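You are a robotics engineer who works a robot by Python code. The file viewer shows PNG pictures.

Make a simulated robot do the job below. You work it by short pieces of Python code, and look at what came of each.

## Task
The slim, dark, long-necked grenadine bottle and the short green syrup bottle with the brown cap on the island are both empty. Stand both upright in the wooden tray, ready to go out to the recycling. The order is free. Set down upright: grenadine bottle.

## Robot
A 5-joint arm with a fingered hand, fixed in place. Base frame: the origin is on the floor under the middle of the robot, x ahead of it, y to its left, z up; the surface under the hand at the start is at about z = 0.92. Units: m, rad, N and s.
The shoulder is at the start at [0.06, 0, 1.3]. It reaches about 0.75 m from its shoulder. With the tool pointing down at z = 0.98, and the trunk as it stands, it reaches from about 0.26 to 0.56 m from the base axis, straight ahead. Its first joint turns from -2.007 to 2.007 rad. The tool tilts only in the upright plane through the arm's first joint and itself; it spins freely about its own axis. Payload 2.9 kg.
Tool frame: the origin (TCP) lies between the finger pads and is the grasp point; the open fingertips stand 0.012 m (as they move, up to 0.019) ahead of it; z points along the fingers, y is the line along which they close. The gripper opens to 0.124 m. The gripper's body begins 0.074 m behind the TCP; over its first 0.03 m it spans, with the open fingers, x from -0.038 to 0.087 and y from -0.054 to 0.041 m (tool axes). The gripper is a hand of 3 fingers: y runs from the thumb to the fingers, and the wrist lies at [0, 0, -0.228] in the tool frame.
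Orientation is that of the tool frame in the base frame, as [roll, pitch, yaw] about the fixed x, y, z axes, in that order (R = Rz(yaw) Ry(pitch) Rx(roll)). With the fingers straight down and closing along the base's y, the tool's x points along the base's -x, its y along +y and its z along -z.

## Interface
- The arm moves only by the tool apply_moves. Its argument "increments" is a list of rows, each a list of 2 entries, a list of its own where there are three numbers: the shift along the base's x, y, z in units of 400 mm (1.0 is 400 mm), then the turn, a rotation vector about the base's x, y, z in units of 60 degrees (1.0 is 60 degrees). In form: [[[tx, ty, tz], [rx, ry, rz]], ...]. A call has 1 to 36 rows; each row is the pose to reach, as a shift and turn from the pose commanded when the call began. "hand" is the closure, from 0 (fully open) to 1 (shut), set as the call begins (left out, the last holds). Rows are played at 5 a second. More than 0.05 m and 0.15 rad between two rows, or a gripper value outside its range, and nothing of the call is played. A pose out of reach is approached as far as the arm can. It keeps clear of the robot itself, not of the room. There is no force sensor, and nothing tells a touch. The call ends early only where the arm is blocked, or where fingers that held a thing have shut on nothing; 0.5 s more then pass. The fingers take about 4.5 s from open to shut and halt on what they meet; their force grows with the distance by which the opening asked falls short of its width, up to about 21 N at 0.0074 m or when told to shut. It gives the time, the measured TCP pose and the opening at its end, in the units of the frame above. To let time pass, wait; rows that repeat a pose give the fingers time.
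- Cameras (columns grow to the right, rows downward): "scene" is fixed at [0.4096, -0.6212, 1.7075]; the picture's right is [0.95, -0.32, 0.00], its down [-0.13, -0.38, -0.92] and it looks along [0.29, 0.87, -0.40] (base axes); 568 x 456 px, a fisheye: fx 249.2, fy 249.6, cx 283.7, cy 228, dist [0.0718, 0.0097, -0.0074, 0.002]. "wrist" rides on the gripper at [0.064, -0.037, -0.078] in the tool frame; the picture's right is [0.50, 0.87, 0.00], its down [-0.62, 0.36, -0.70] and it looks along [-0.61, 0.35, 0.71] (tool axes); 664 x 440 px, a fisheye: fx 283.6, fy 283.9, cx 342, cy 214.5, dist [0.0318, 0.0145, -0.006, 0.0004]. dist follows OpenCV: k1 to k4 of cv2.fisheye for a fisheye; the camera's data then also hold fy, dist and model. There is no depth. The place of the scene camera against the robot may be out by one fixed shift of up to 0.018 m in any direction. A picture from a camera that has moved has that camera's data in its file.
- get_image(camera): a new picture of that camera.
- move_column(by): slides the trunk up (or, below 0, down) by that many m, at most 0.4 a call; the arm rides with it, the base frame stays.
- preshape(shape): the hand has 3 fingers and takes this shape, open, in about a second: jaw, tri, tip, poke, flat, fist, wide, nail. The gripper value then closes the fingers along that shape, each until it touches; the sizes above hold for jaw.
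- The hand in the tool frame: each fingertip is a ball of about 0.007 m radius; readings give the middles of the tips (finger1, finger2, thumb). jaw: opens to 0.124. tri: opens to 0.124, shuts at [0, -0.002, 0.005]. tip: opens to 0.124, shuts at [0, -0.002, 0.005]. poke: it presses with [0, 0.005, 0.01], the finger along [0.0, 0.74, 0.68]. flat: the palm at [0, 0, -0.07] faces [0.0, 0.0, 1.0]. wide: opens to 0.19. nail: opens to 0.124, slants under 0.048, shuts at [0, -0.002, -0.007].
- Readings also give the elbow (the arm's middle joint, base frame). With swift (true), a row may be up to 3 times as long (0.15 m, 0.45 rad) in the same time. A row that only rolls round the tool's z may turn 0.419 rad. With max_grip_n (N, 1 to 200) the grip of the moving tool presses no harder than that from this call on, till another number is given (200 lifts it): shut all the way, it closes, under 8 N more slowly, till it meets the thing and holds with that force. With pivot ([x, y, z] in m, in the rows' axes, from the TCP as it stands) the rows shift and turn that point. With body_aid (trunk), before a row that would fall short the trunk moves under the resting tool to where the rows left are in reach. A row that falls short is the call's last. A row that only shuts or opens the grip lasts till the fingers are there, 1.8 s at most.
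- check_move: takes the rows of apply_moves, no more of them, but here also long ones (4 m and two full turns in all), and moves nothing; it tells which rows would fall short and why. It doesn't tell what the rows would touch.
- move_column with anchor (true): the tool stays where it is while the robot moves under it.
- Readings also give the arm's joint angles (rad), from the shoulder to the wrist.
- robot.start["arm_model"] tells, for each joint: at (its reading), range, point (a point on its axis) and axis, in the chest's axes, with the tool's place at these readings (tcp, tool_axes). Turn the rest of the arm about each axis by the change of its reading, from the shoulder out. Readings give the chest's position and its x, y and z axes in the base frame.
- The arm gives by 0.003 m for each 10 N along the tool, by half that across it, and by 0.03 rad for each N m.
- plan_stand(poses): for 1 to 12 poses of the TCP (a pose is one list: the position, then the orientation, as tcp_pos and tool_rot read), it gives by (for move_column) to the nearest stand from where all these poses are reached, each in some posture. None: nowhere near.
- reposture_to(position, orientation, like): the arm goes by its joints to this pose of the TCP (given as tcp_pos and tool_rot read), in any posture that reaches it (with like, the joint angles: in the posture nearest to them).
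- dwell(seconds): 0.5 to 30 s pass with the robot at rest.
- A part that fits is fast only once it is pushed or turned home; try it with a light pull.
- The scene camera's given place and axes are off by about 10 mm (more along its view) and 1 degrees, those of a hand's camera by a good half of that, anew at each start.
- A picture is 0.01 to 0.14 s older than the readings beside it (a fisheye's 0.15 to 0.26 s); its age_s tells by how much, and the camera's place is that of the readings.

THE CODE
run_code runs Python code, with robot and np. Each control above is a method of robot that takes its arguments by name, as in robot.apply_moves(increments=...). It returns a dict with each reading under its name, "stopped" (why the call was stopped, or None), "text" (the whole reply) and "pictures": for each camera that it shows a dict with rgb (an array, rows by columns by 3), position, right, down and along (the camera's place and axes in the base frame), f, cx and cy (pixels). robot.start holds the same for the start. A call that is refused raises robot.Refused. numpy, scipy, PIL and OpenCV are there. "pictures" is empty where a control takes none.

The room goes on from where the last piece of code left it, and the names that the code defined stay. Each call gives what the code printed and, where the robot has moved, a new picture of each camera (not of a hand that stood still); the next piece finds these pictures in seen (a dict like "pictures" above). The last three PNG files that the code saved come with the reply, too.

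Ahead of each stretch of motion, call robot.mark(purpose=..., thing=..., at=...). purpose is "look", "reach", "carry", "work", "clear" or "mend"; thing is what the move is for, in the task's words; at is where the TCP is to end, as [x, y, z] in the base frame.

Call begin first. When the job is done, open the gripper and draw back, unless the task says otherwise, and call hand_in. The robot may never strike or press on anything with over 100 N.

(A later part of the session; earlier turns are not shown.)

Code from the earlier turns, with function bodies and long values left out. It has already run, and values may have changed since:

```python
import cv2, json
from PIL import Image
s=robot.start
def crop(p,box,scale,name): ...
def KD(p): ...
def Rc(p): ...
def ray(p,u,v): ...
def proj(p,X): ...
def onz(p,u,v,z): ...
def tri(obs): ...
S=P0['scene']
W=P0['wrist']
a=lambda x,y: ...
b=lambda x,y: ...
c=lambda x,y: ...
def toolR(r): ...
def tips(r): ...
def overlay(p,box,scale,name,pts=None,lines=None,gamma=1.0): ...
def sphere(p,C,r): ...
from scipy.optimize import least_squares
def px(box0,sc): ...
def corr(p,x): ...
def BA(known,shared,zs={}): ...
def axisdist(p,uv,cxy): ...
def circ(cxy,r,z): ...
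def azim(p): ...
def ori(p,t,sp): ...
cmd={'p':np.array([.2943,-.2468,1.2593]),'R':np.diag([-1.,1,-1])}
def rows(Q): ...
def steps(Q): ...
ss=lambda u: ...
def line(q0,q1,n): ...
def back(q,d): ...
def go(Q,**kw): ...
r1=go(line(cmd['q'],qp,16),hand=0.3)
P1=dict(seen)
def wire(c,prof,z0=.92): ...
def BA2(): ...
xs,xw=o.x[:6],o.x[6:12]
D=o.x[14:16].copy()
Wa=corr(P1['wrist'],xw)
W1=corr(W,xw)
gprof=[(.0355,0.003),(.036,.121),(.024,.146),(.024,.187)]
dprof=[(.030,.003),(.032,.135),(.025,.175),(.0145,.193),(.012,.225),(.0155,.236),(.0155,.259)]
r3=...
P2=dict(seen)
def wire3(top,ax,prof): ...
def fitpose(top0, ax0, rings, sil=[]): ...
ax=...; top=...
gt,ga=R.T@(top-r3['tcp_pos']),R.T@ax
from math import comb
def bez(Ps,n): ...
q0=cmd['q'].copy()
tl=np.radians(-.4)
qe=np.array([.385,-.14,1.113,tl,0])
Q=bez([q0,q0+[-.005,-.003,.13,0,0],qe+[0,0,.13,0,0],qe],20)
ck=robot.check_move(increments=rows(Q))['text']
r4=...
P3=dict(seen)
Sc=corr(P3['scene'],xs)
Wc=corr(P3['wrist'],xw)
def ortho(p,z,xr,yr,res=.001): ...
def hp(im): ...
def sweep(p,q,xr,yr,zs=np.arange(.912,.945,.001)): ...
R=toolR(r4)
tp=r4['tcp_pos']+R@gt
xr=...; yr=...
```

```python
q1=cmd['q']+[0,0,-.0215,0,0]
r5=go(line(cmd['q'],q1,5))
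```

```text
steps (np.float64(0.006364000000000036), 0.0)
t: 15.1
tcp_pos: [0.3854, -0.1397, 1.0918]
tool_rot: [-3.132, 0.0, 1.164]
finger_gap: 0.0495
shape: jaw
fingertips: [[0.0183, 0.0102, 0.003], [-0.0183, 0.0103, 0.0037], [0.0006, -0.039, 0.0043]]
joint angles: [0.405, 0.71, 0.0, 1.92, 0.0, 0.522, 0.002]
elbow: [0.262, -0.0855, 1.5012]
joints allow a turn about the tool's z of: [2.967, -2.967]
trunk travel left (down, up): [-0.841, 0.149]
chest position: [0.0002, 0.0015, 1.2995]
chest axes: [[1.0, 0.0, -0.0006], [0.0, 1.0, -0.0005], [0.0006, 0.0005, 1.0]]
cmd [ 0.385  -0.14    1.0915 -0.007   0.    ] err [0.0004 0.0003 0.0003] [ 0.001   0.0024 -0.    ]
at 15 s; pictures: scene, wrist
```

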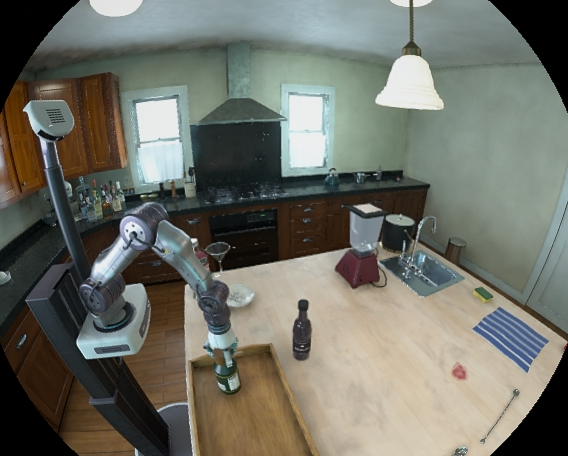

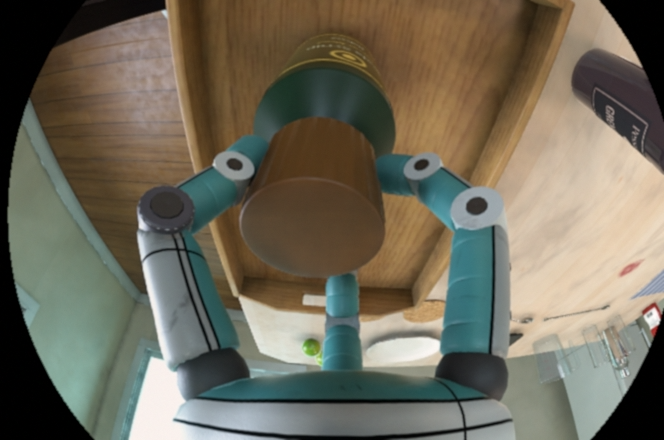

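```python
P4=dict(seen)
def shift(p,q,box):
    A=cv2.cvtColor(p['rgb'],cv2.COLOR_RGB2GRAY).astype(np.float32);B=cv2.cvtColor(q['rgb'],cv2.COLOR_RGB2GRAY).astype(np.float32)
    M=np.array([[1,0,box[0]],[0,1,box[1]]],np.float32)
    cc,M=cv2.findTransformECC(A[box[1]:box[3],box[0]:box[2]],B,M,cv2.MOTION_TRANSLATION); return round(cc,2),M[:,2]-box[:2]
for nm,box in[('label',(305,38,368,72)),('cap edge',(280,170,350,190)),('thumb',(218,150,250,180)),('f1',(408,152,438,178))]:
    print(nm,shift(P3['wrist'],P4['wrist'],box))
Wd=corr(P4['wrist'],xw)
print(sweep(W1,Wd,(.445,.52),(-.20,-.07)),sweep(W1,Wd,(.275,.33),(-.14,-.085)),sweep(Wa,Wd,(.43,.48),(-.14,-.085)),sweep(Wa,Wd,(.275,.33),(-.14,-.085)))
```

```text
label (0.98, array([-1.4837,  0.4974]))
cap edge (0.98, array([ 1.2753, -0.5883]))
thumb (1.0, array([-0.0286, -0.0753]))
f1 (1.0, array([-0.2055, -0.1959]))
(np.float64(0.932), np.float64(0.63)) (np.float64(0.932), np.float64(0.88)) (np.float64(0.926), np.float64(0.71)) (np.float64(0.925), np.float64(0.68))
at 15 s; pictures: none, as the robot has not moved
```

```python
q0=cmd['q'].copy(); qu=q0+[-.003,.001,.06,0,0]
tD=np.radians(22); spD=-np.pi/2
def tcp_for(C,off,t,sp):
    p=np.array(C,float)
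    for _ in range(5): p=C-ori(p,t,sp)@off
    return np.r_[p,t,sp]
qd=tcp_for(np.r_[D,1.165],np.array([0,-.005,.004]),tD,spD); qdp=back(qd,.045)
Q1=line(q0,qu,4); Q2=bez([qu,(qu+qdp)/2+[0,0,.06,0,0],qdp],20)
ck=robot.check_move(increments=rows(Q1+Q2+line(qdp,qd,4)))['text']; print(ck,qd)
if ck.startswith('every'):
    robot.mark(purpose='clear',thing='green syrup bottle',at=[float(v) for v in qu[:3]])
    r6=go([q0],hand=0.3)
    if r6['finger_gap']>.078:
        r7=go(Q1)
        robot.mark(purpose='reach',thing='grenadine bottle',at=[float(v) for v in qd[:3]])
        r8=go(Q2,hand=0.4)
```

```text
every row is in reach
fingertips at the last pose, as now bent (base frame): [[0.634, -0.056, 1.159], [0.667, -0.06, 1.172], [0.645, -0.107, 1.165]] [ 0.6483 -0.068   1.1687  0.384  -1.5708]
steps (np.float64(0.0), 0.0)
t: 16.5
tcp_pos: [0.3851, -0.1394, 1.0903]
tool_rot: [-3.134, 0.0, 1.164]
finger_gap: 0.0865
shape: jaw
fingertips: [[0.0436, 0.0251, 0.0046], [-0.0428, 0.0246, 0.0052], [0.0006, -0.0505, 0.0053]]
joint angles: [0.407, 0.712, 0.0, 1.923, 0.0, 0.515, 0.0]
elbow: [0.2623, -0.0887, 1.5]
joints allow a turn about the tool's z of: [2.967, -2.967]
trunk travel left (down, up): [-0.841, 0.149]
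chest position: [0.0003, 0.0014, 1.2994]
chest axes: [[1.0, 0.0, -0.0006], [0.0, 1.0, -0.0005], [0.0006, 0.0005, 1.0]]
cmd [ 0.385  -0.14    1.0915 -0.007   0.    ] err [ 0.0001  0.0006 -0.0012] [ 0.0002  0.0006 -0.    ]
steps (np.float64(0.02065362596797484), 0.000263929538574117)
t: 17.8
tcp_pos: [0.3813, -0.1385, 1.1531]
tool_rot: [-3.134, 0.0, 1.164]
finger_gap: 0.0868
shape: jaw
fingertips: [[0.0436, 0.0251, 0.0046], [-0.0428, 0.0246, 0.0052], [-0.0004, -0.0509, 0.0051]]
joint angles: [0.408, 0.552, 0.0, 1.892, 0.0, 0.707, 0.0]
elbow: [0.2259, -0.0763, 1.5307]
joints allow a turn about the tool's z of: [2.967, -2.967]
trunk travel left (down, up): [-0.841, 0.149]
chest position: [0.0001, 0.0014, 1.2994]
chest axes: [[1.0, 0.0, -0.0005], [0.0, 1.0, -0.0005], [0.0005, 0.0005, 1.0]]
cmd [ 0.382  -0.139   1.1515 -0.007   0.    ] err [-0.0007  0.0005  0.0016] [0.0002 0.0006 0.0007]
steps (np.float64(0.020088353954251337), 0.14166921777029196)
t: 22.7
tcp_pos: [0.631, -0.0662, 1.2104]
tool_rot: [3.142, 0.384, 3.025]
finger_gap: 0.0732
shape: jaw
fingertips: [[0.0366, 0.0218, 0.0058], [-0.0384, 0.0218, 0.0047], [-0.0002, -0.0437, 0.005]]
joint angles: [0.117, 0.963, 0.0, 0.829, 0.0, 0.963, -1.569]
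elbow: [0.3181, -0.0311, 1.4389]
joints allow a turn about the tool's z of: [4.538, -1.396]
trunk travel left (down, up): [-0.841, 0.149]
chest position: [0.0016, 0.0013, 1.3001]
chest axes: [[1.0, 0.0, -0.0012], [0.0, 1.0, -0.0009], [0.0012, 0.0009, 1.0]]
cmd [ 0.6316 -0.0661  1.2104  0.384  -1.5708] err [-0.0006 -0.0001 -0.    ] [-0.0004  0.     -0.0016]
at 23 s; pictures: scene, wrist
```

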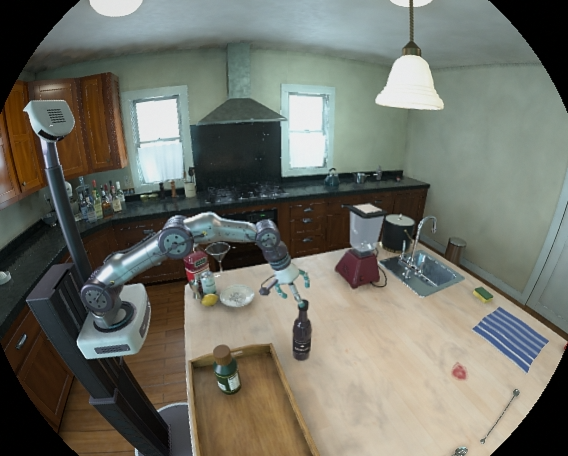

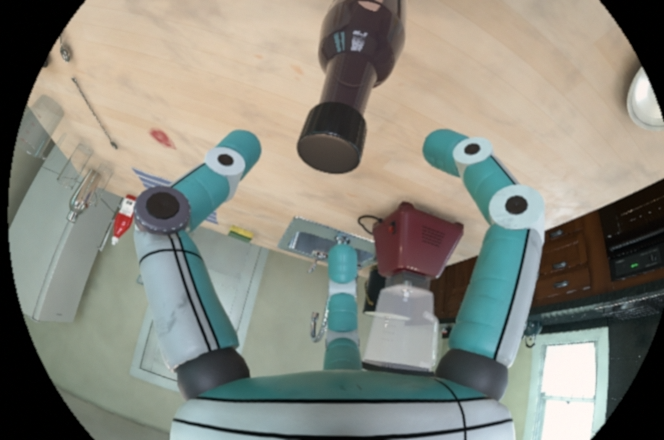

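```python
P5=dict(seen); Se=corr(P5['scene'],xs); We=corr(P5['wrist'],xw); T5=tips(r8)
print(toolR(r8).T@(P5['wrist']['position']-r8['tcp_pos']))
overlay(We,(200,0,480,300),4,'a.png',T5,wire(D,dprof)+[sphere(We,t,.007) for t in T5],gamma=.6)
overlay(Se,(250,255,340,370),8,'b.png',T5,wire(D,dprof),gamma=.7)
```

```text
[ 0.0636 -0.036  -0.0783]
at 23 s; pictures: a.png, b.png
```

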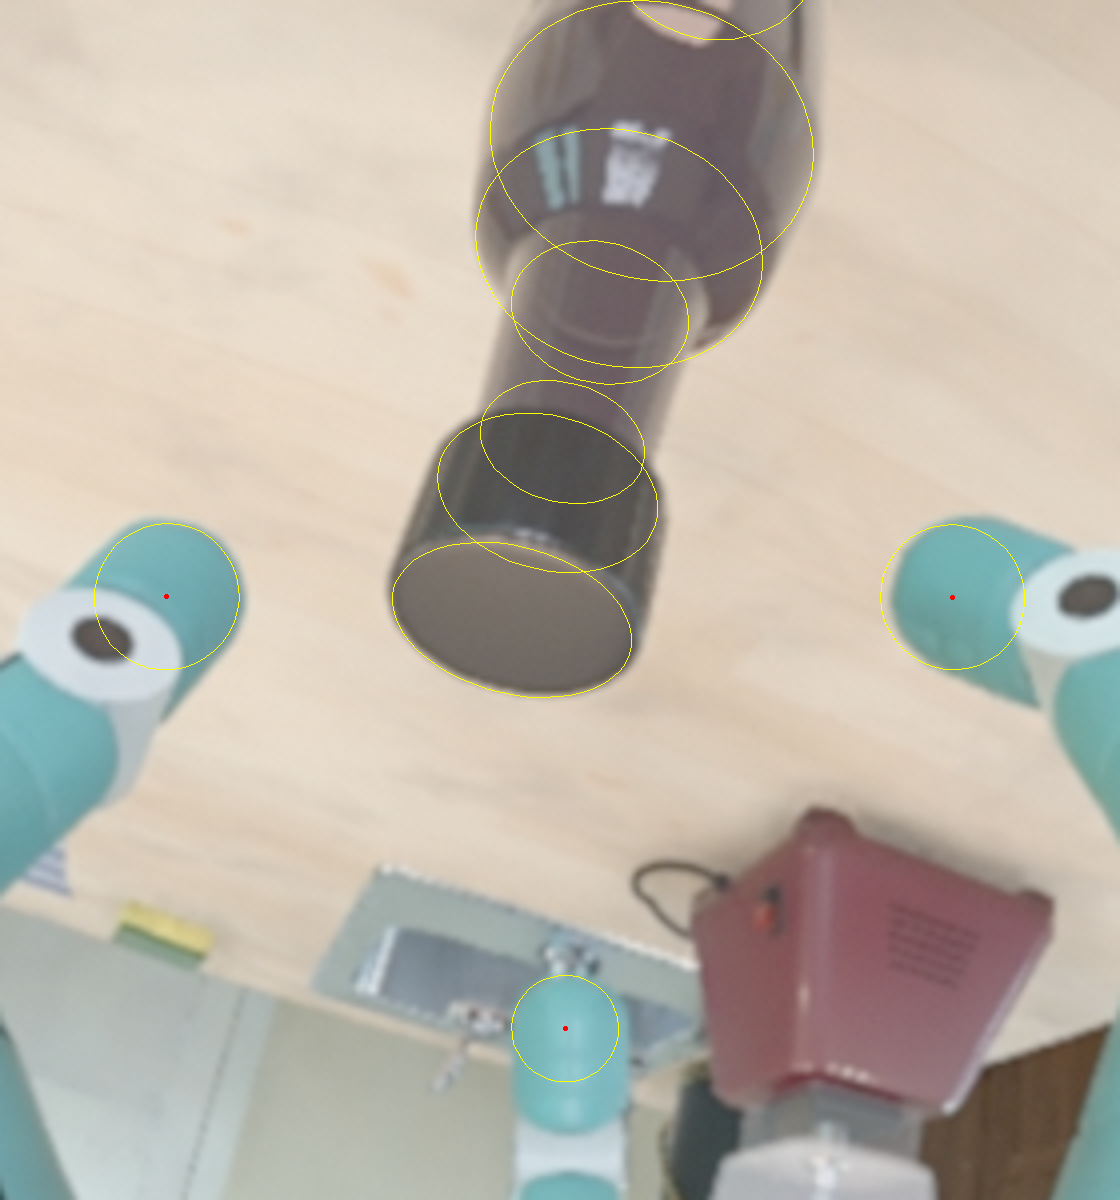

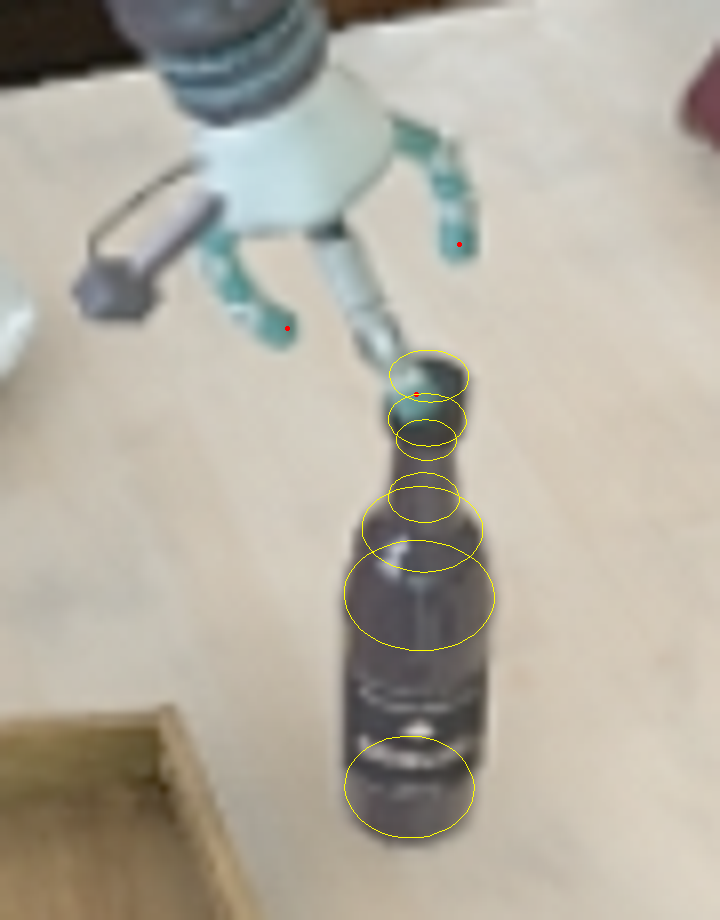

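```python
qd=tcp_for(np.r_[D+[.0005,0],1.166],np.array([0,-.005,.004]),tD,spD)
robot.mark(purpose='reach',thing='grenadine bottle',at=[float(v) for v in qd[:3]])
r9=go(line(cmd['q'],qd,5))
e=np.array(r9['tcp_pos'])-qd[:3]
if r9['stopped'] is None and np.linalg.norm(e)<.004 and e[2]<.0015:
    r10=go([qd],hand=1.0); print(tips(r10))
```

```text
steps (np.float64(0.013102915223993424), 2.8604400716402134e-05)
t: 24.1
tcp_pos: [0.6489, -0.0674, 1.1696]
tool_rot: [-3.14, 0.383, 3.024]
finger_gap: 0.0732
shape: jaw
fingertips: [[0.0366, 0.0218, 0.0058], [-0.0384, 0.0218, 0.0047], [-0.0002, -0.0437, 0.005]]
joint angles: [0.115, 1.108, 0.0, 0.695, 0.0, 0.955, -1.567]
elbow: [0.3352, -0.0312, 1.4031]
joints allow a turn about the tool's z of: [4.538, -1.396]
trunk travel left (down, up): [-0.841, 0.149]
chest position: [0.0019, 0.0013, 1.3001]
chest axes: [[1.0, 0.0, -0.0014], [0.0, 1.0, -0.0008], [0.0014, 0.0008, 1.0]]
cmd [ 0.6488 -0.068   1.1697  0.384  -1.5708] err [ 0.0001  0.0006 -0.0001] [-0.0014  0.0011 -0.0032]
steps (np.float64(0.0), 0.0)
t: 27.8
tcp_pos: [0.6493, -0.0675, 1.1694]
tool_rot: [-3.14, 0.382, 3.024]
finger_gap: 0.0337
shape: jaw
fingertips: [[0.0131, 0.0082, 0.0043], [-0.0152, 0.0091, 0.0042], [-0.0003, -0.027, 0.0052]]
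joint angles: [0.115, 1.11, 0.0, 0.686, 0.0, 0.962, -1.567]
elbow: [0.3399, -0.0333, 1.3985]
joints allow a turn about the tool's z of: [4.538, -1.396]
trunk travel left (down, up): [-0.841, 0.149]
chest position: [0.003, 0.0015, 1.3006]
chest axes: [[1.0, 0.0, -0.0018], [0.0, 1.0, -0.0008], [0.0018, 0.0008, 1.0]]
cmd [ 0.6488 -0.068   1.1697  0.384  -1.5708] err [ 0.0005  0.0005 -0.0003] [-0.0012  0.0021 -0.0032]
[[ 0.6398 -0.0581  1.1605]
 [ 0.6659 -0.0603  1.1712]
 [ 0.6483 -0.0946  1.1647]]
at 28 s; pictures: scene, wrist
```

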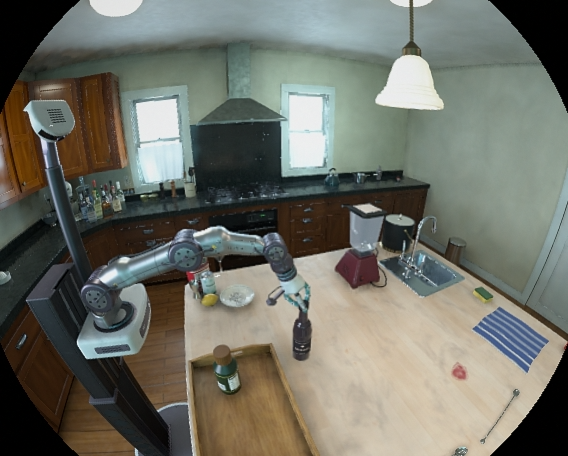

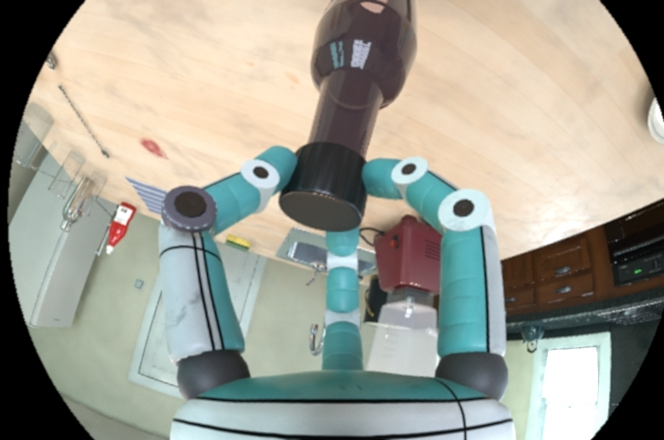

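```python
P6=dict(seen)
q0=cmd['q'].copy(); ql=q0+[-.001,0,.02,0,0]
qe=tcp_for(np.array([.41,-.285,1.166+.008+.022]),np.array([0,-.005,.004]),tD,spD)
Q1=line(q0,ql,3)
Q2=bez([ql,ql+[-.02,0,.11,0,0],(ql+qe)/2+[0,0,.07,0,0],qe+[0,0,.08,0,0],qe],22)
for q in Q2: print(q[:3],'base z',round(q[2]-q0[2]+.921,3))
ck=robot.check_move(increments=rows(Q1+Q2))['text']; print(ck)
if ck.startswith('every'):
    robot.mark(purpose='carry',thing='grenadine bottle',at=[float(qe[0]),float(qe[1]),float(qe[2]-.022)])
    r11=go(Q1)
    w=robot.get_image(camera='wrist')['pictures']['wrist']
    sh=[shift(P6['wrist'],w,bx) for bx in[(275,180,370,240),(300,40,425,120)]]; print(sh)
    if r11['stopped'] is None and np.linalg.norm(sh[0][1])<4 and np.linalg.norm(sh[1][1])<8:
        r12=go(Q2)
```

```text
[ 0.6473 -0.0681  1.1923] base z 0.944
[ 0.6457 -0.0684  1.1995] base z 0.951
[ 0.6426 -0.0696  1.2099] base z 0.961
[ 0.6375 -0.0726  1.2219] base z 0.973
[ 0.6298 -0.0781  1.2342] base z 0.985
[ 0.6191 -0.0867  1.2454] base z 0.997
[ 0.6054 -0.0987  1.2548] base z 1.006
[ 0.5885 -0.114   1.2618] base z 1.013
[ 0.569  -0.1322  1.2663] base z 1.018
[ 0.5475 -0.1526  1.2685] base z 1.02
[ 0.5249 -0.1741  1.2685] base z 1.02
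[ 0.5023 -0.1956  1.2665] base z 1.018
[ 0.4809 -0.216   1.2627] base z 1.014
[ 0.4615 -0.2342  1.2574] base z 1.009
[ 0.4452 -0.2495  1.2505] base z 1.002
[ 0.4323 -0.2615  1.2423] base z 0.994
[ 0.4229 -0.2701  1.2331] base z 0.984
[ 0.417  -0.2756  1.2236] base z 0.975
[ 0.4137 -0.2786  1.2145] base z 0.966
[ 0.4123 -0.2798  1.2069] base z 0.958
[ 0.412  -0.2801  1.2016] base z 0.953
[ 0.4119 -0.2802  1.1997] base z 0.951
every row is in reach
fingertips at the last pose, as now bent (base frame): [[0.408, -0.267, 1.19], [0.43, -0.283, 1.201], [0.397, -0.302, 1.195]]
steps (np.float64(0.009641659152907808), 9.338989324889e-05)
t: 29.6
tcp_pos: [0.6484, -0.0675, 1.1885]
tool_rot: [-3.14, 0.383, 3.024]
finger_gap: 0.0336
shape: jaw
fingertips: [[0.0131, 0.0082, 0.0043], [-0.0151, 0.0081, 0.0046], [-0.0002, -0.0274, 0.0043]]
joint angles: [0.117, 1.096, 0.0, 0.634, 0.0, 1.028, -1.569]
elbow: [0.3328, -0.0335, 1.4033]
joints allow a turn about the tool's z of: [4.538, -1.396]
trunk travel left (down, up): [-0.841, 0.149]
chest position: [0.0033, 0.0014, 1.3006]
chest axes: [[1.0, 0.0, -0.0021], [0.0, 1.0, -0.0007], [0.0021, 0.0007, 1.0]]
cmd [ 0.6478 -0.068   1.1897  0.384  -1.5708] err [ 0.0006  0.0005 -0.0012] [-0.0014  0.0011 -0.003 ]
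[(0.96, array([0.0353, 0.2039])), (0.99, array([-0.0172,  3.765 ]))]
steps (np.float64(0.03123716062863325), 0.05803558481342944)
t: 35.4
tcp_pos: [0.4115, -0.2804, 1.1997]
tool_rot: [-3.139, 0.379, 2.471]
finger_gap: 0.0335
shape: jaw
fingertips: [[0.0131, 0.0082, 0.0043], [-0.0151, 0.0081, 0.0046], [-0.0002, -0.0274, 0.0043]]
joint angles: [0.674, 0.517, 0.0, 1.791, 0.0, 0.452, -1.574]
elbow: [0.1953, -0.1064, 1.5389]
joints allow a turn about the tool's z of: [4.538, -1.396]
trunk travel left (down, up): [-0.841, 0.149]
chest position: [0.0004, 0.0007, 1.301]
chest axes: [[1.0, 0.0, -0.0008], [0.0, 1.0, 0.0002], [0.0008, -0.0002, 1.0]]
cmd [ 0.4119 -0.2802  1.1997  0.384  -1.5708] err [-0.0004 -0.0002 -0.    ] [0.0012 0.0054 0.0008]
at 35 s; pictures: scene, wrist
```

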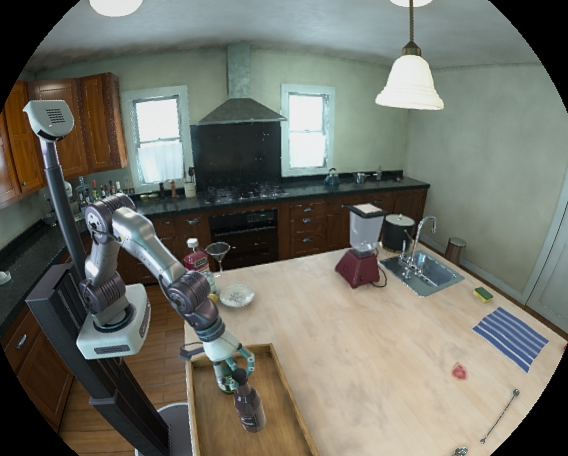

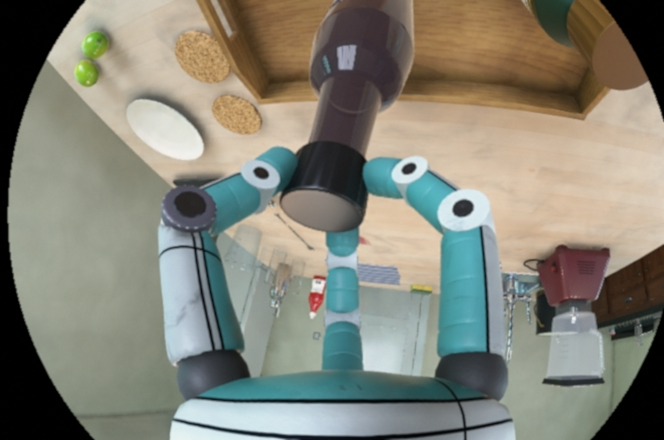

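```python
P7=dict(seen); Sf=corr(P7['scene'],xs); Wf=corr(P7['wrist'],xw); T7=tips(r12)
dprof=[(.030,.003),(.032,.135),(.025,.175),(.0145,.193),(.016,.235),(.0155,.258)]
dt=toolR(r10).T@(np.r_[D+[.0005,0],1.178]-r10['tcp_pos']); tp=r12['tcp_pos']+toolR(r12)@dt; print(dt,tp)
overlay(Wf,(240,0,460,260),4,'a.png',T7,wire3(tp,np.array([0,0,1.]),dprof),gamma=.7)
overlay(corr(P6['wrist'],xw),(240,0,460,260),4,'b.png',tips(r10),wire3(np.r_[D+[.0005,0],1.178],np.array([0,0,1.]),dprof),gamma=.7)
overlay(Sf,(195,335,305,450),9,'c.png',T7,wire3(tp,np.array([0,0,1.]),dprof),gamma=.7)
```

```text
[-0.0042 -0.0056 -0.0076] [ 0.4089 -0.2855  1.2083]
at 35 s; pictures: a.png, b.png, c.png
```

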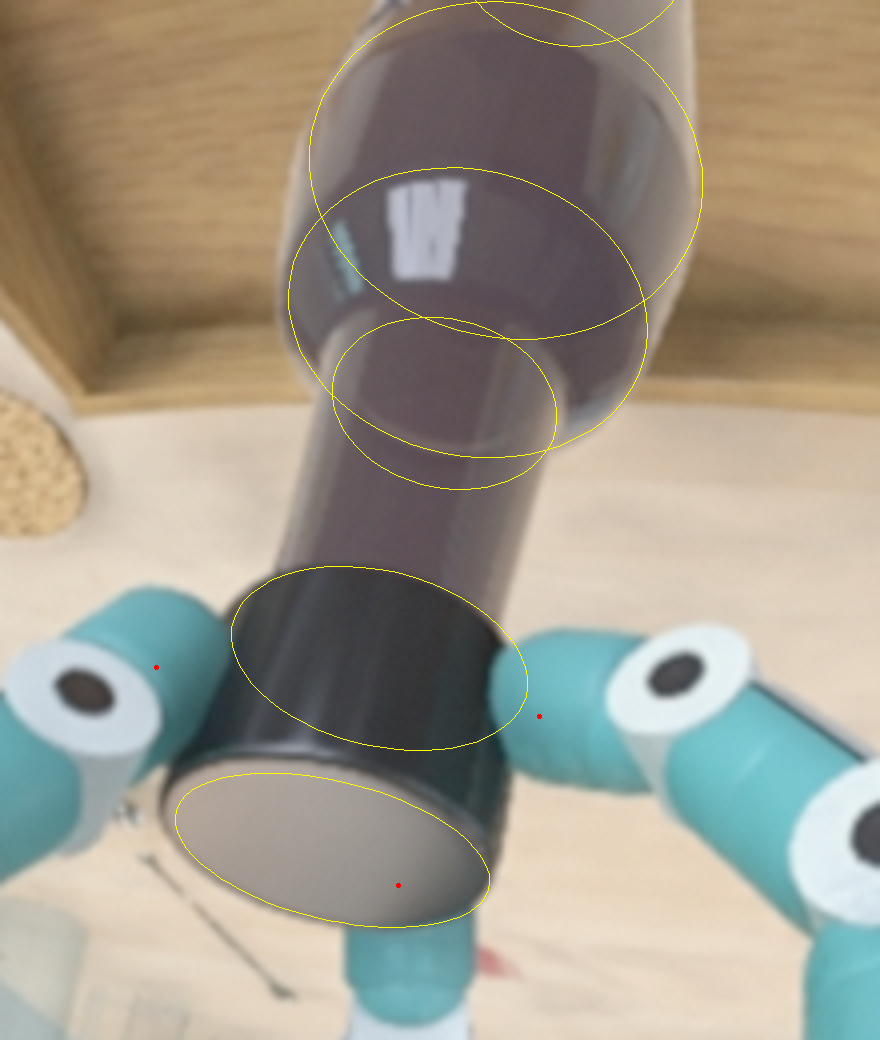

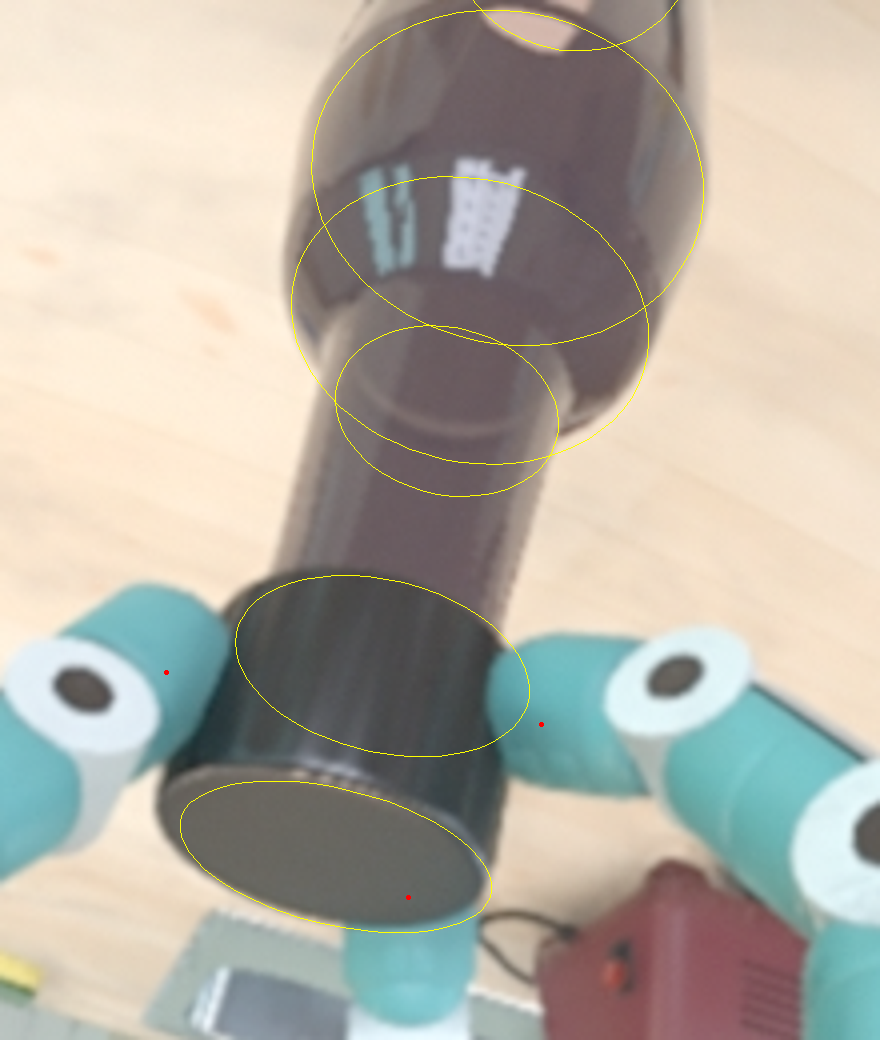

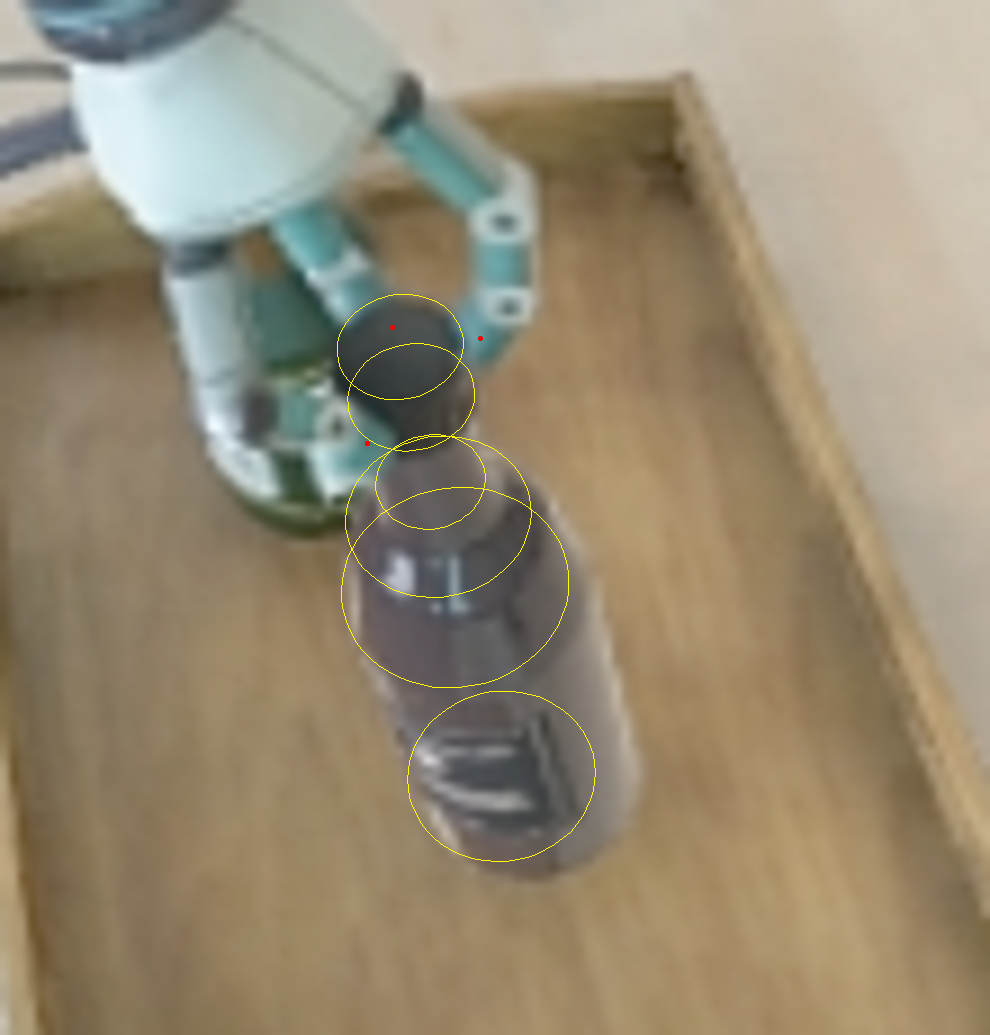

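```python
g4=px((240,0),4); g9=px((195,335),9)
rings=[(Wf,g4(*q),.001,.016,.0005) for q in[(162,805),(290,755),(497,870),(390,927),(230,885)]]
rings+=[(Wf,g4(340,565),.023,.016,.001),(Sf,g9(535,882),.255,.030,.003)]
sil=[(Wf,g4(276,565),g4(502,615),.0004),(Wf,g4(320,400),g4(550,455),.0005),(Wf,g4(290,160),g4(700,215),.0007),(Wf,g4(375,0),g4(694,30),.001),
     (Sf,g9(334,355),g9(464,338),.0015),(Sf,g9(347,610),g9(585,550),.0015),(Sf,g9(425,810),g9(640,755),.0015)]
top,ax=fitpose(tp,np.array([0,0,1.]),rings,sil)
az=azim(top); er=np.array([np.cos(az),np.sin(az),0]); et=np.array([-np.sin(az),np.cos(az),0])
print(top,ax,'lean of top: radial',np.degrees(ax@er),'tangential',np.degrees(ax@et))
overlay(Wf,(240,0,460,260),4,'a.png',T7,wire3(top,ax,dprof),gamma=.7)
overlay(Sf,(195,335,305,450),9,'c.png',T7,wire3(top,ax,dprof),gamma=.7)
gb=r5['tcp_pos']+toolR(r5)@gt; print(gb)
overlay(Se,(195,335,305,450),9,'b.png',None,wire3(gb,np.array([0,0,1.]),gprof),gamma=.7)
```

```text
res [ 0.9 -0.2  0.7  0.2 -0.3  0.1  1.8 -0.7  0.4  1.1 -0.1 -0.5  0.1 -0.1]
[ 0.408  -0.2856  1.2088] [-0.0388  0.0171  0.9991] lean of top: radial -2.339579915600957 tangential -0.6550367158622666
[ 0.375  -0.1372  1.1161]
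at 35 s; pictures: a.png, c.png, b.png
```

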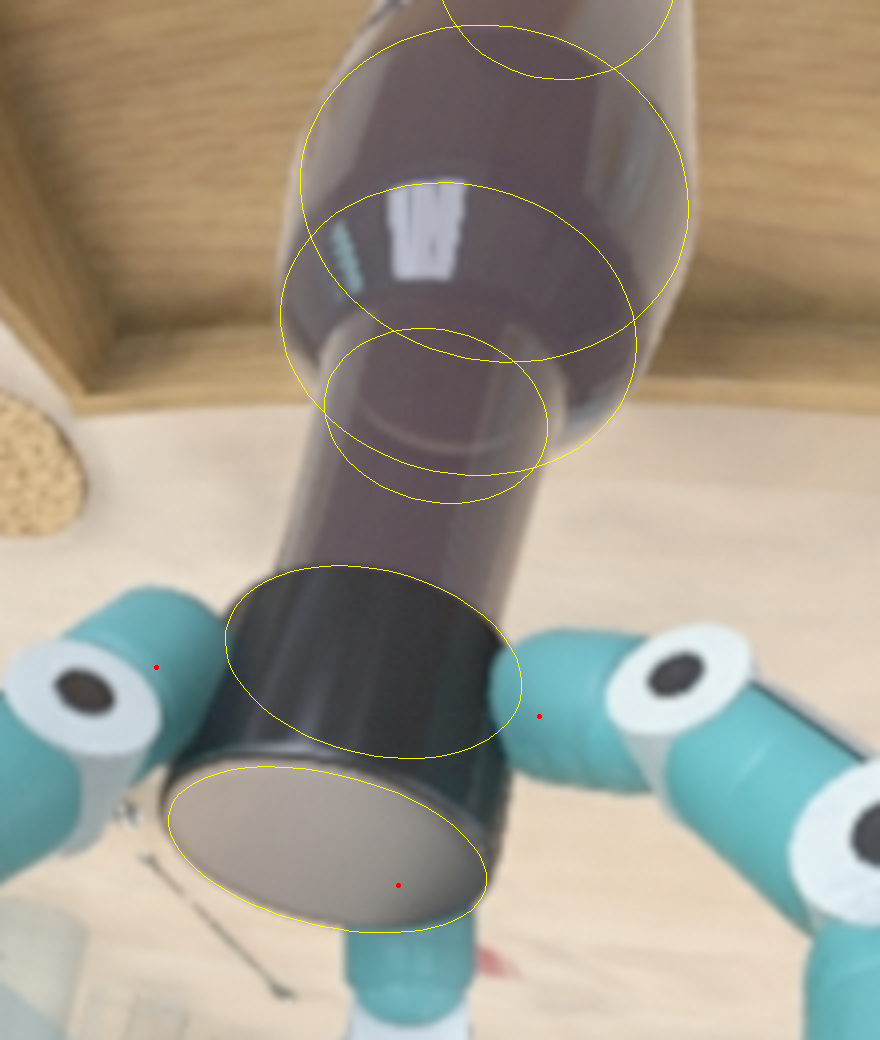

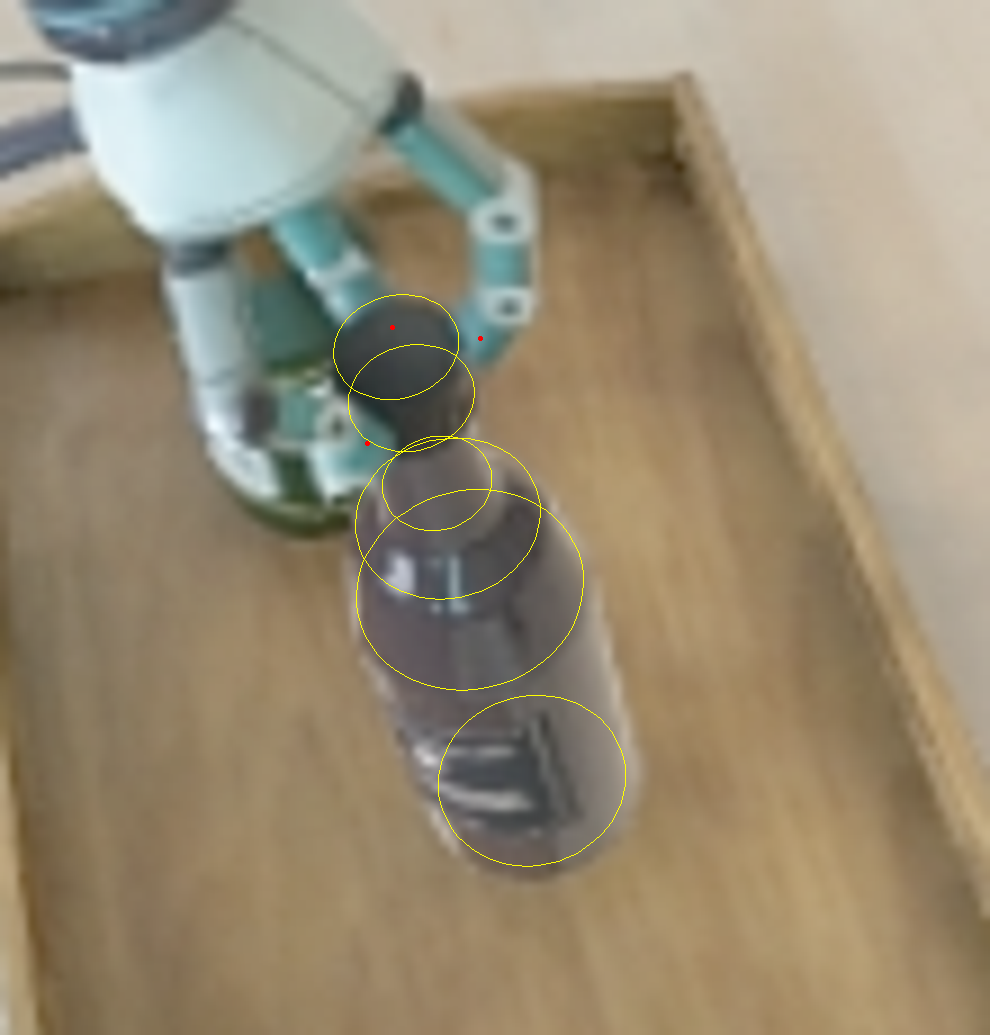

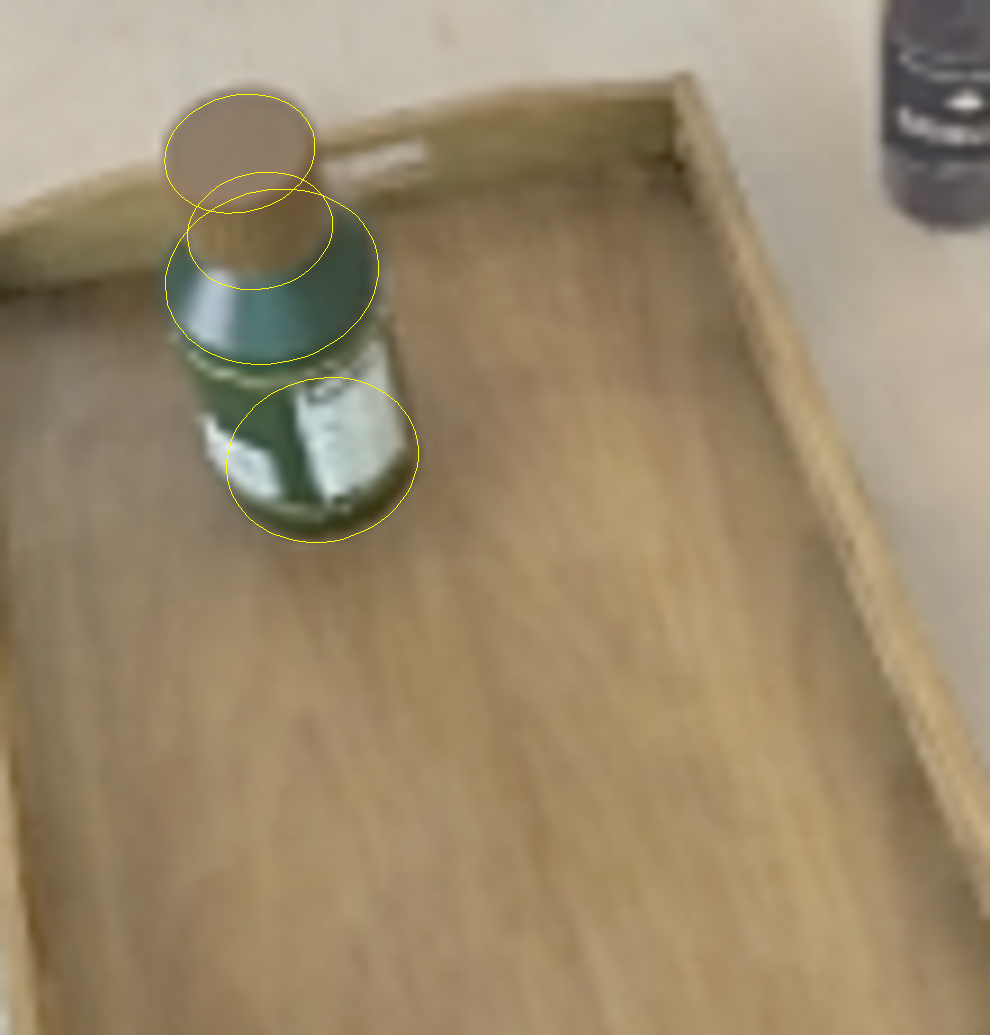

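```python
da=toolR(r12).T@ax; q0=cmd['q'].copy()
o=least_squares(lambda x:(ori(q0[:3],*x)@da)[:2],q0[3:]); print(np.degrees(o.x))
q1=np.r_[q0[:2]+.005*er[:2],1.177,o.x]
Q=[np.r_[(q0+(q1-q0)*ss((i+1)/4))[:2],(q0+(q1-q0)*ss((i+1)/6))[2],(q0+(q1-q0)*ss((i+1)/4))[3:]] for i in range(6)]
robot.mark(purpose='carry',thing='grenadine bottle',at=[float(v) for v in q1[:3]])
r13=go(Q)
```

```text
[ 19.3789 -92.2791]
steps (np.float64(0.0057307322080219925), 0.020804040999884248)
t: 37.2
tcp_pos: [0.4152, -0.2828, 1.178]
tool_rot: [-3.126, 0.346, 2.509]
finger_gap: 0.034
shape: jaw
fingertips: [[0.0131, 0.0082, 0.0043], [-0.0151, 0.0081, 0.0046], [-0.0002, -0.0274, 0.0043]]
joint angles: [0.674, 0.592, 0.0, 1.745, 0.0, 0.461, -1.611]
elbow: [0.2105, -0.1181, 1.5249]
joints allow a turn about the tool's z of: [4.538, -1.396]
trunk travel left (down, up): [-0.841, 0.149]
chest position: [-0.0004, 0.0009, 1.3007]
chest axes: [[1.0, 0.0, -0.0003], [0.0, 1.0, -0.0003], [0.0003, 0.0003, 1.0]]
cmd [ 0.4158 -0.2833  1.177   0.3382 -1.6106] err [-0.0006  0.0005  0.001 ] [-0.006  -0.0056 -0.0028]
at 37 s; pictures: scene, wrist
```

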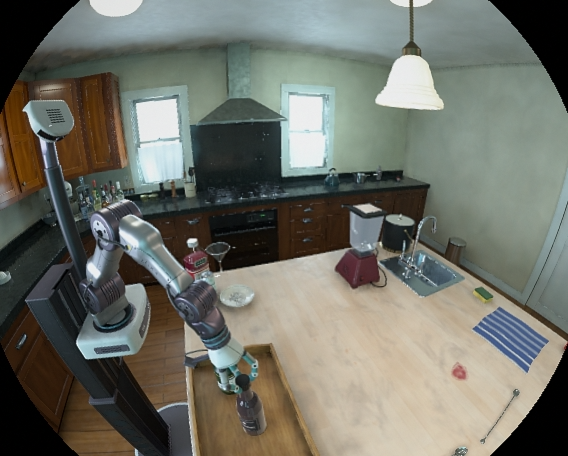

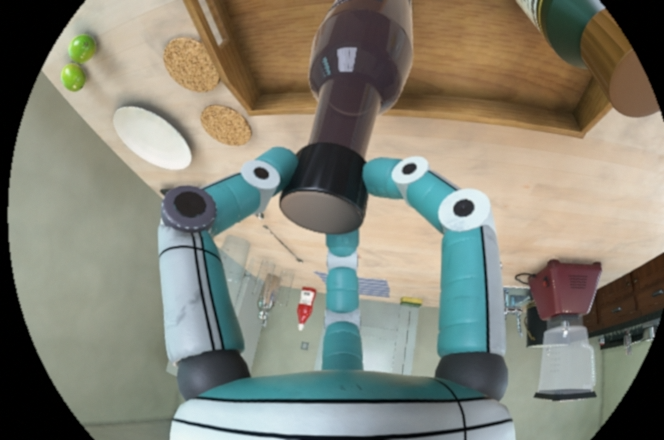

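```python
P8=dict(seen); Sg=corr(P8['scene'],xs); Wg=corr(P8['wrist'],xw)
for nm,box in[('cap',(285,180,362,215)),('thumb',(245,158,277,190)),('f1',(395,155,427,183))]:
    print(nm,shift(P7['wrist'],P8['wrist'],box))
tp2=r13['tcp_pos']+toolR(r13)@toolR(r12).T@(top-r12['tcp_pos']); print(tp2)
overlay(Wg,(240,0,460,260),4,'a.png',None,wire3(tp2,np.array([0,0,1.]),dprof),gamma=.7)
overlay(Sg,(195,335,305,450),9,'b.png',None,wire3(tp2,np.array([0,0,1.]),dprof),gamma=.7)
```

```text
cap (1.0, array([-0.1804,  1.0023]))
thumb (1.0, array([0.0702, 0.1067]))
f1 (1.0, array([0.2841, 0.0732]))
[ 0.4122 -0.2882  1.1872]
at 37 s; pictures: a.png, b.png
```

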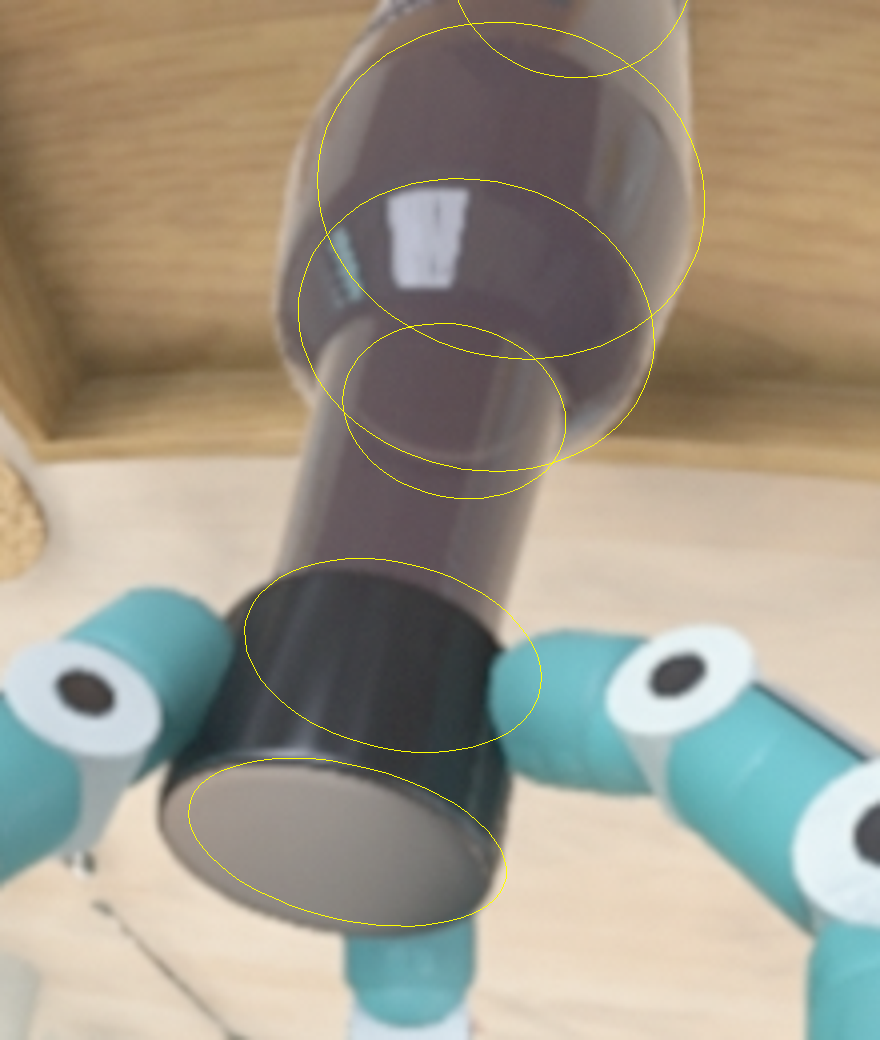

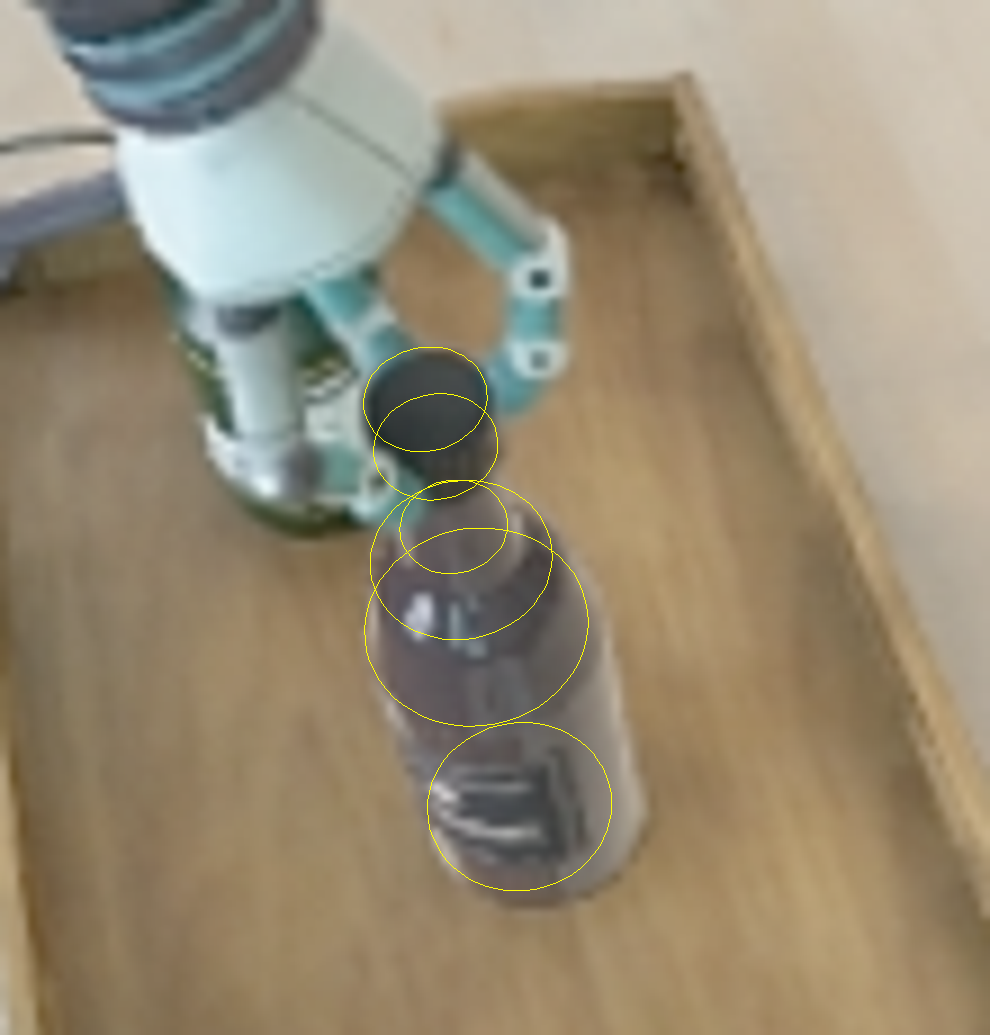

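```python
q0=cmd['q'].copy(); qu=back(q0,.14)
Q=line(q0,qu,8); ck=robot.check_move(increments=rows(Q))['text']; print(ck)
robot.mark(purpose='clear',thing='grenadine bottle',at=[float(v) for v in qu[:3]])
r14=go([q0],hand=0.35)
if r14['finger_gap']>.068 and ck.startswith('every'):
    r15=go(Q,hand=0.0)
```

```text
every row is in reach
fingertips at the last pose, as now bent (base frame): [[0.375, -0.241, 1.3], [0.397, -0.257, 1.31], [0.365, -0.277, 1.305]]
steps (np.float64(0.0), 0.0)
t: 39.0
tcp_pos: [0.4158, -0.2841, 1.175]
tool_rot: [-3.128, 0.337, 2.511]
finger_gap: 0.0803
shape: jaw
fingertips: [[0.0396, 0.0229, 0.0047], [-0.0412, 0.0248, 0.0044], [0.0005, -0.0468, 0.0049]]
joint angles: [0.674, 0.597, 0.0, 1.74, 0.0, 0.466, -1.613]
elbow: [0.2094, -0.1208, 1.5242]
joints allow a turn about the tool's z of: [4.538, -1.396]
trunk travel left (down, up): [-0.841, 0.149]
chest position: [-0.0002, 0.0007, 1.3006]
chest axes: [[1.0, 0.0, -0.0004], [0.0, 1.0, -0.0001], [0.0004, 0.0001, 1.0]]
cmd [ 0.4158 -0.2833  1.177   0.3382 -1.6106] err [-0.     -0.0008 -0.002 ] [ 0.0009  0.0005 -0.0001]
steps (np.float64(0.025703124999999976), 1.7494475546902735e-16)
t: 41.6
tcp_pos: [0.3806, -0.2544, 1.3092]
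tool_rot: [-3.128, 0.337, 2.511]
finger_gap: 0.1239
shape: jaw
fingertips: [[0.0593, 0.0337, 0.0052], [-0.0599, 0.0337, 0.0048], [-0.0003, -0.0688, 0.0053]]
joint angles: [0.672, 0.272, 0.0, 1.665, 0.0, 0.867, -1.611]
elbow: [0.1489, -0.0708, 1.5735]
joints allow a turn about the tool's z of: [4.538, -1.396]
trunk travel left (down, up): [-0.841, 0.149]
chest position: [-0.0006, 0.0011, 1.3006]
chest axes: [[1.0, 0.0, -0.0001], [0.0, 1.0, -0.0004], [0.0001, 0.0004, 1.0]]
cmd [ 0.3795 -0.2544  1.3091  0.3382 -1.6106] err [ 0.0011 -0.      0.0001] [ 0.0009  0.0005 -0.0001]
at 42 s; pictures: scene, wrist
```

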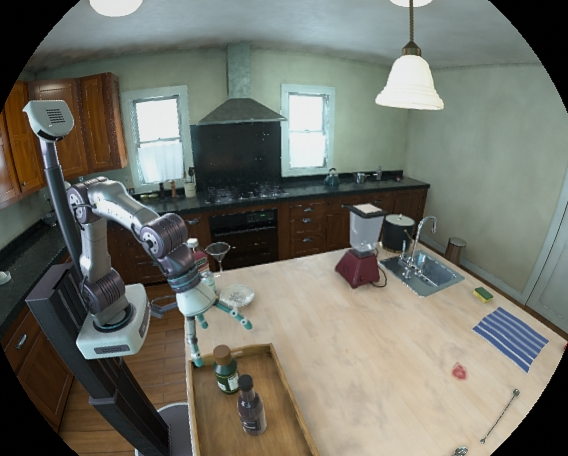

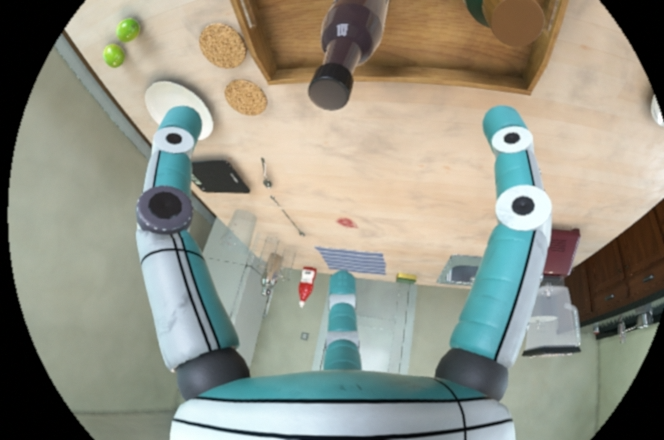

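```python
n=robot.get_image(camera='scene')['pictures']['scene']
print(shift(seen['scene'],n,(232,372,270,438)))
im=np.vstack([S['rgb'][190:456,170:568],n['rgb'][190:456,170:568]])
Image.fromarray(im).resize((im.shape[1]*3,im.shape[0]*3),Image.BICUBIC).save('a.png')
```

```text
(1.0, array([0.0059, 0.0249]))
at 42 s; pictures: a.png
```

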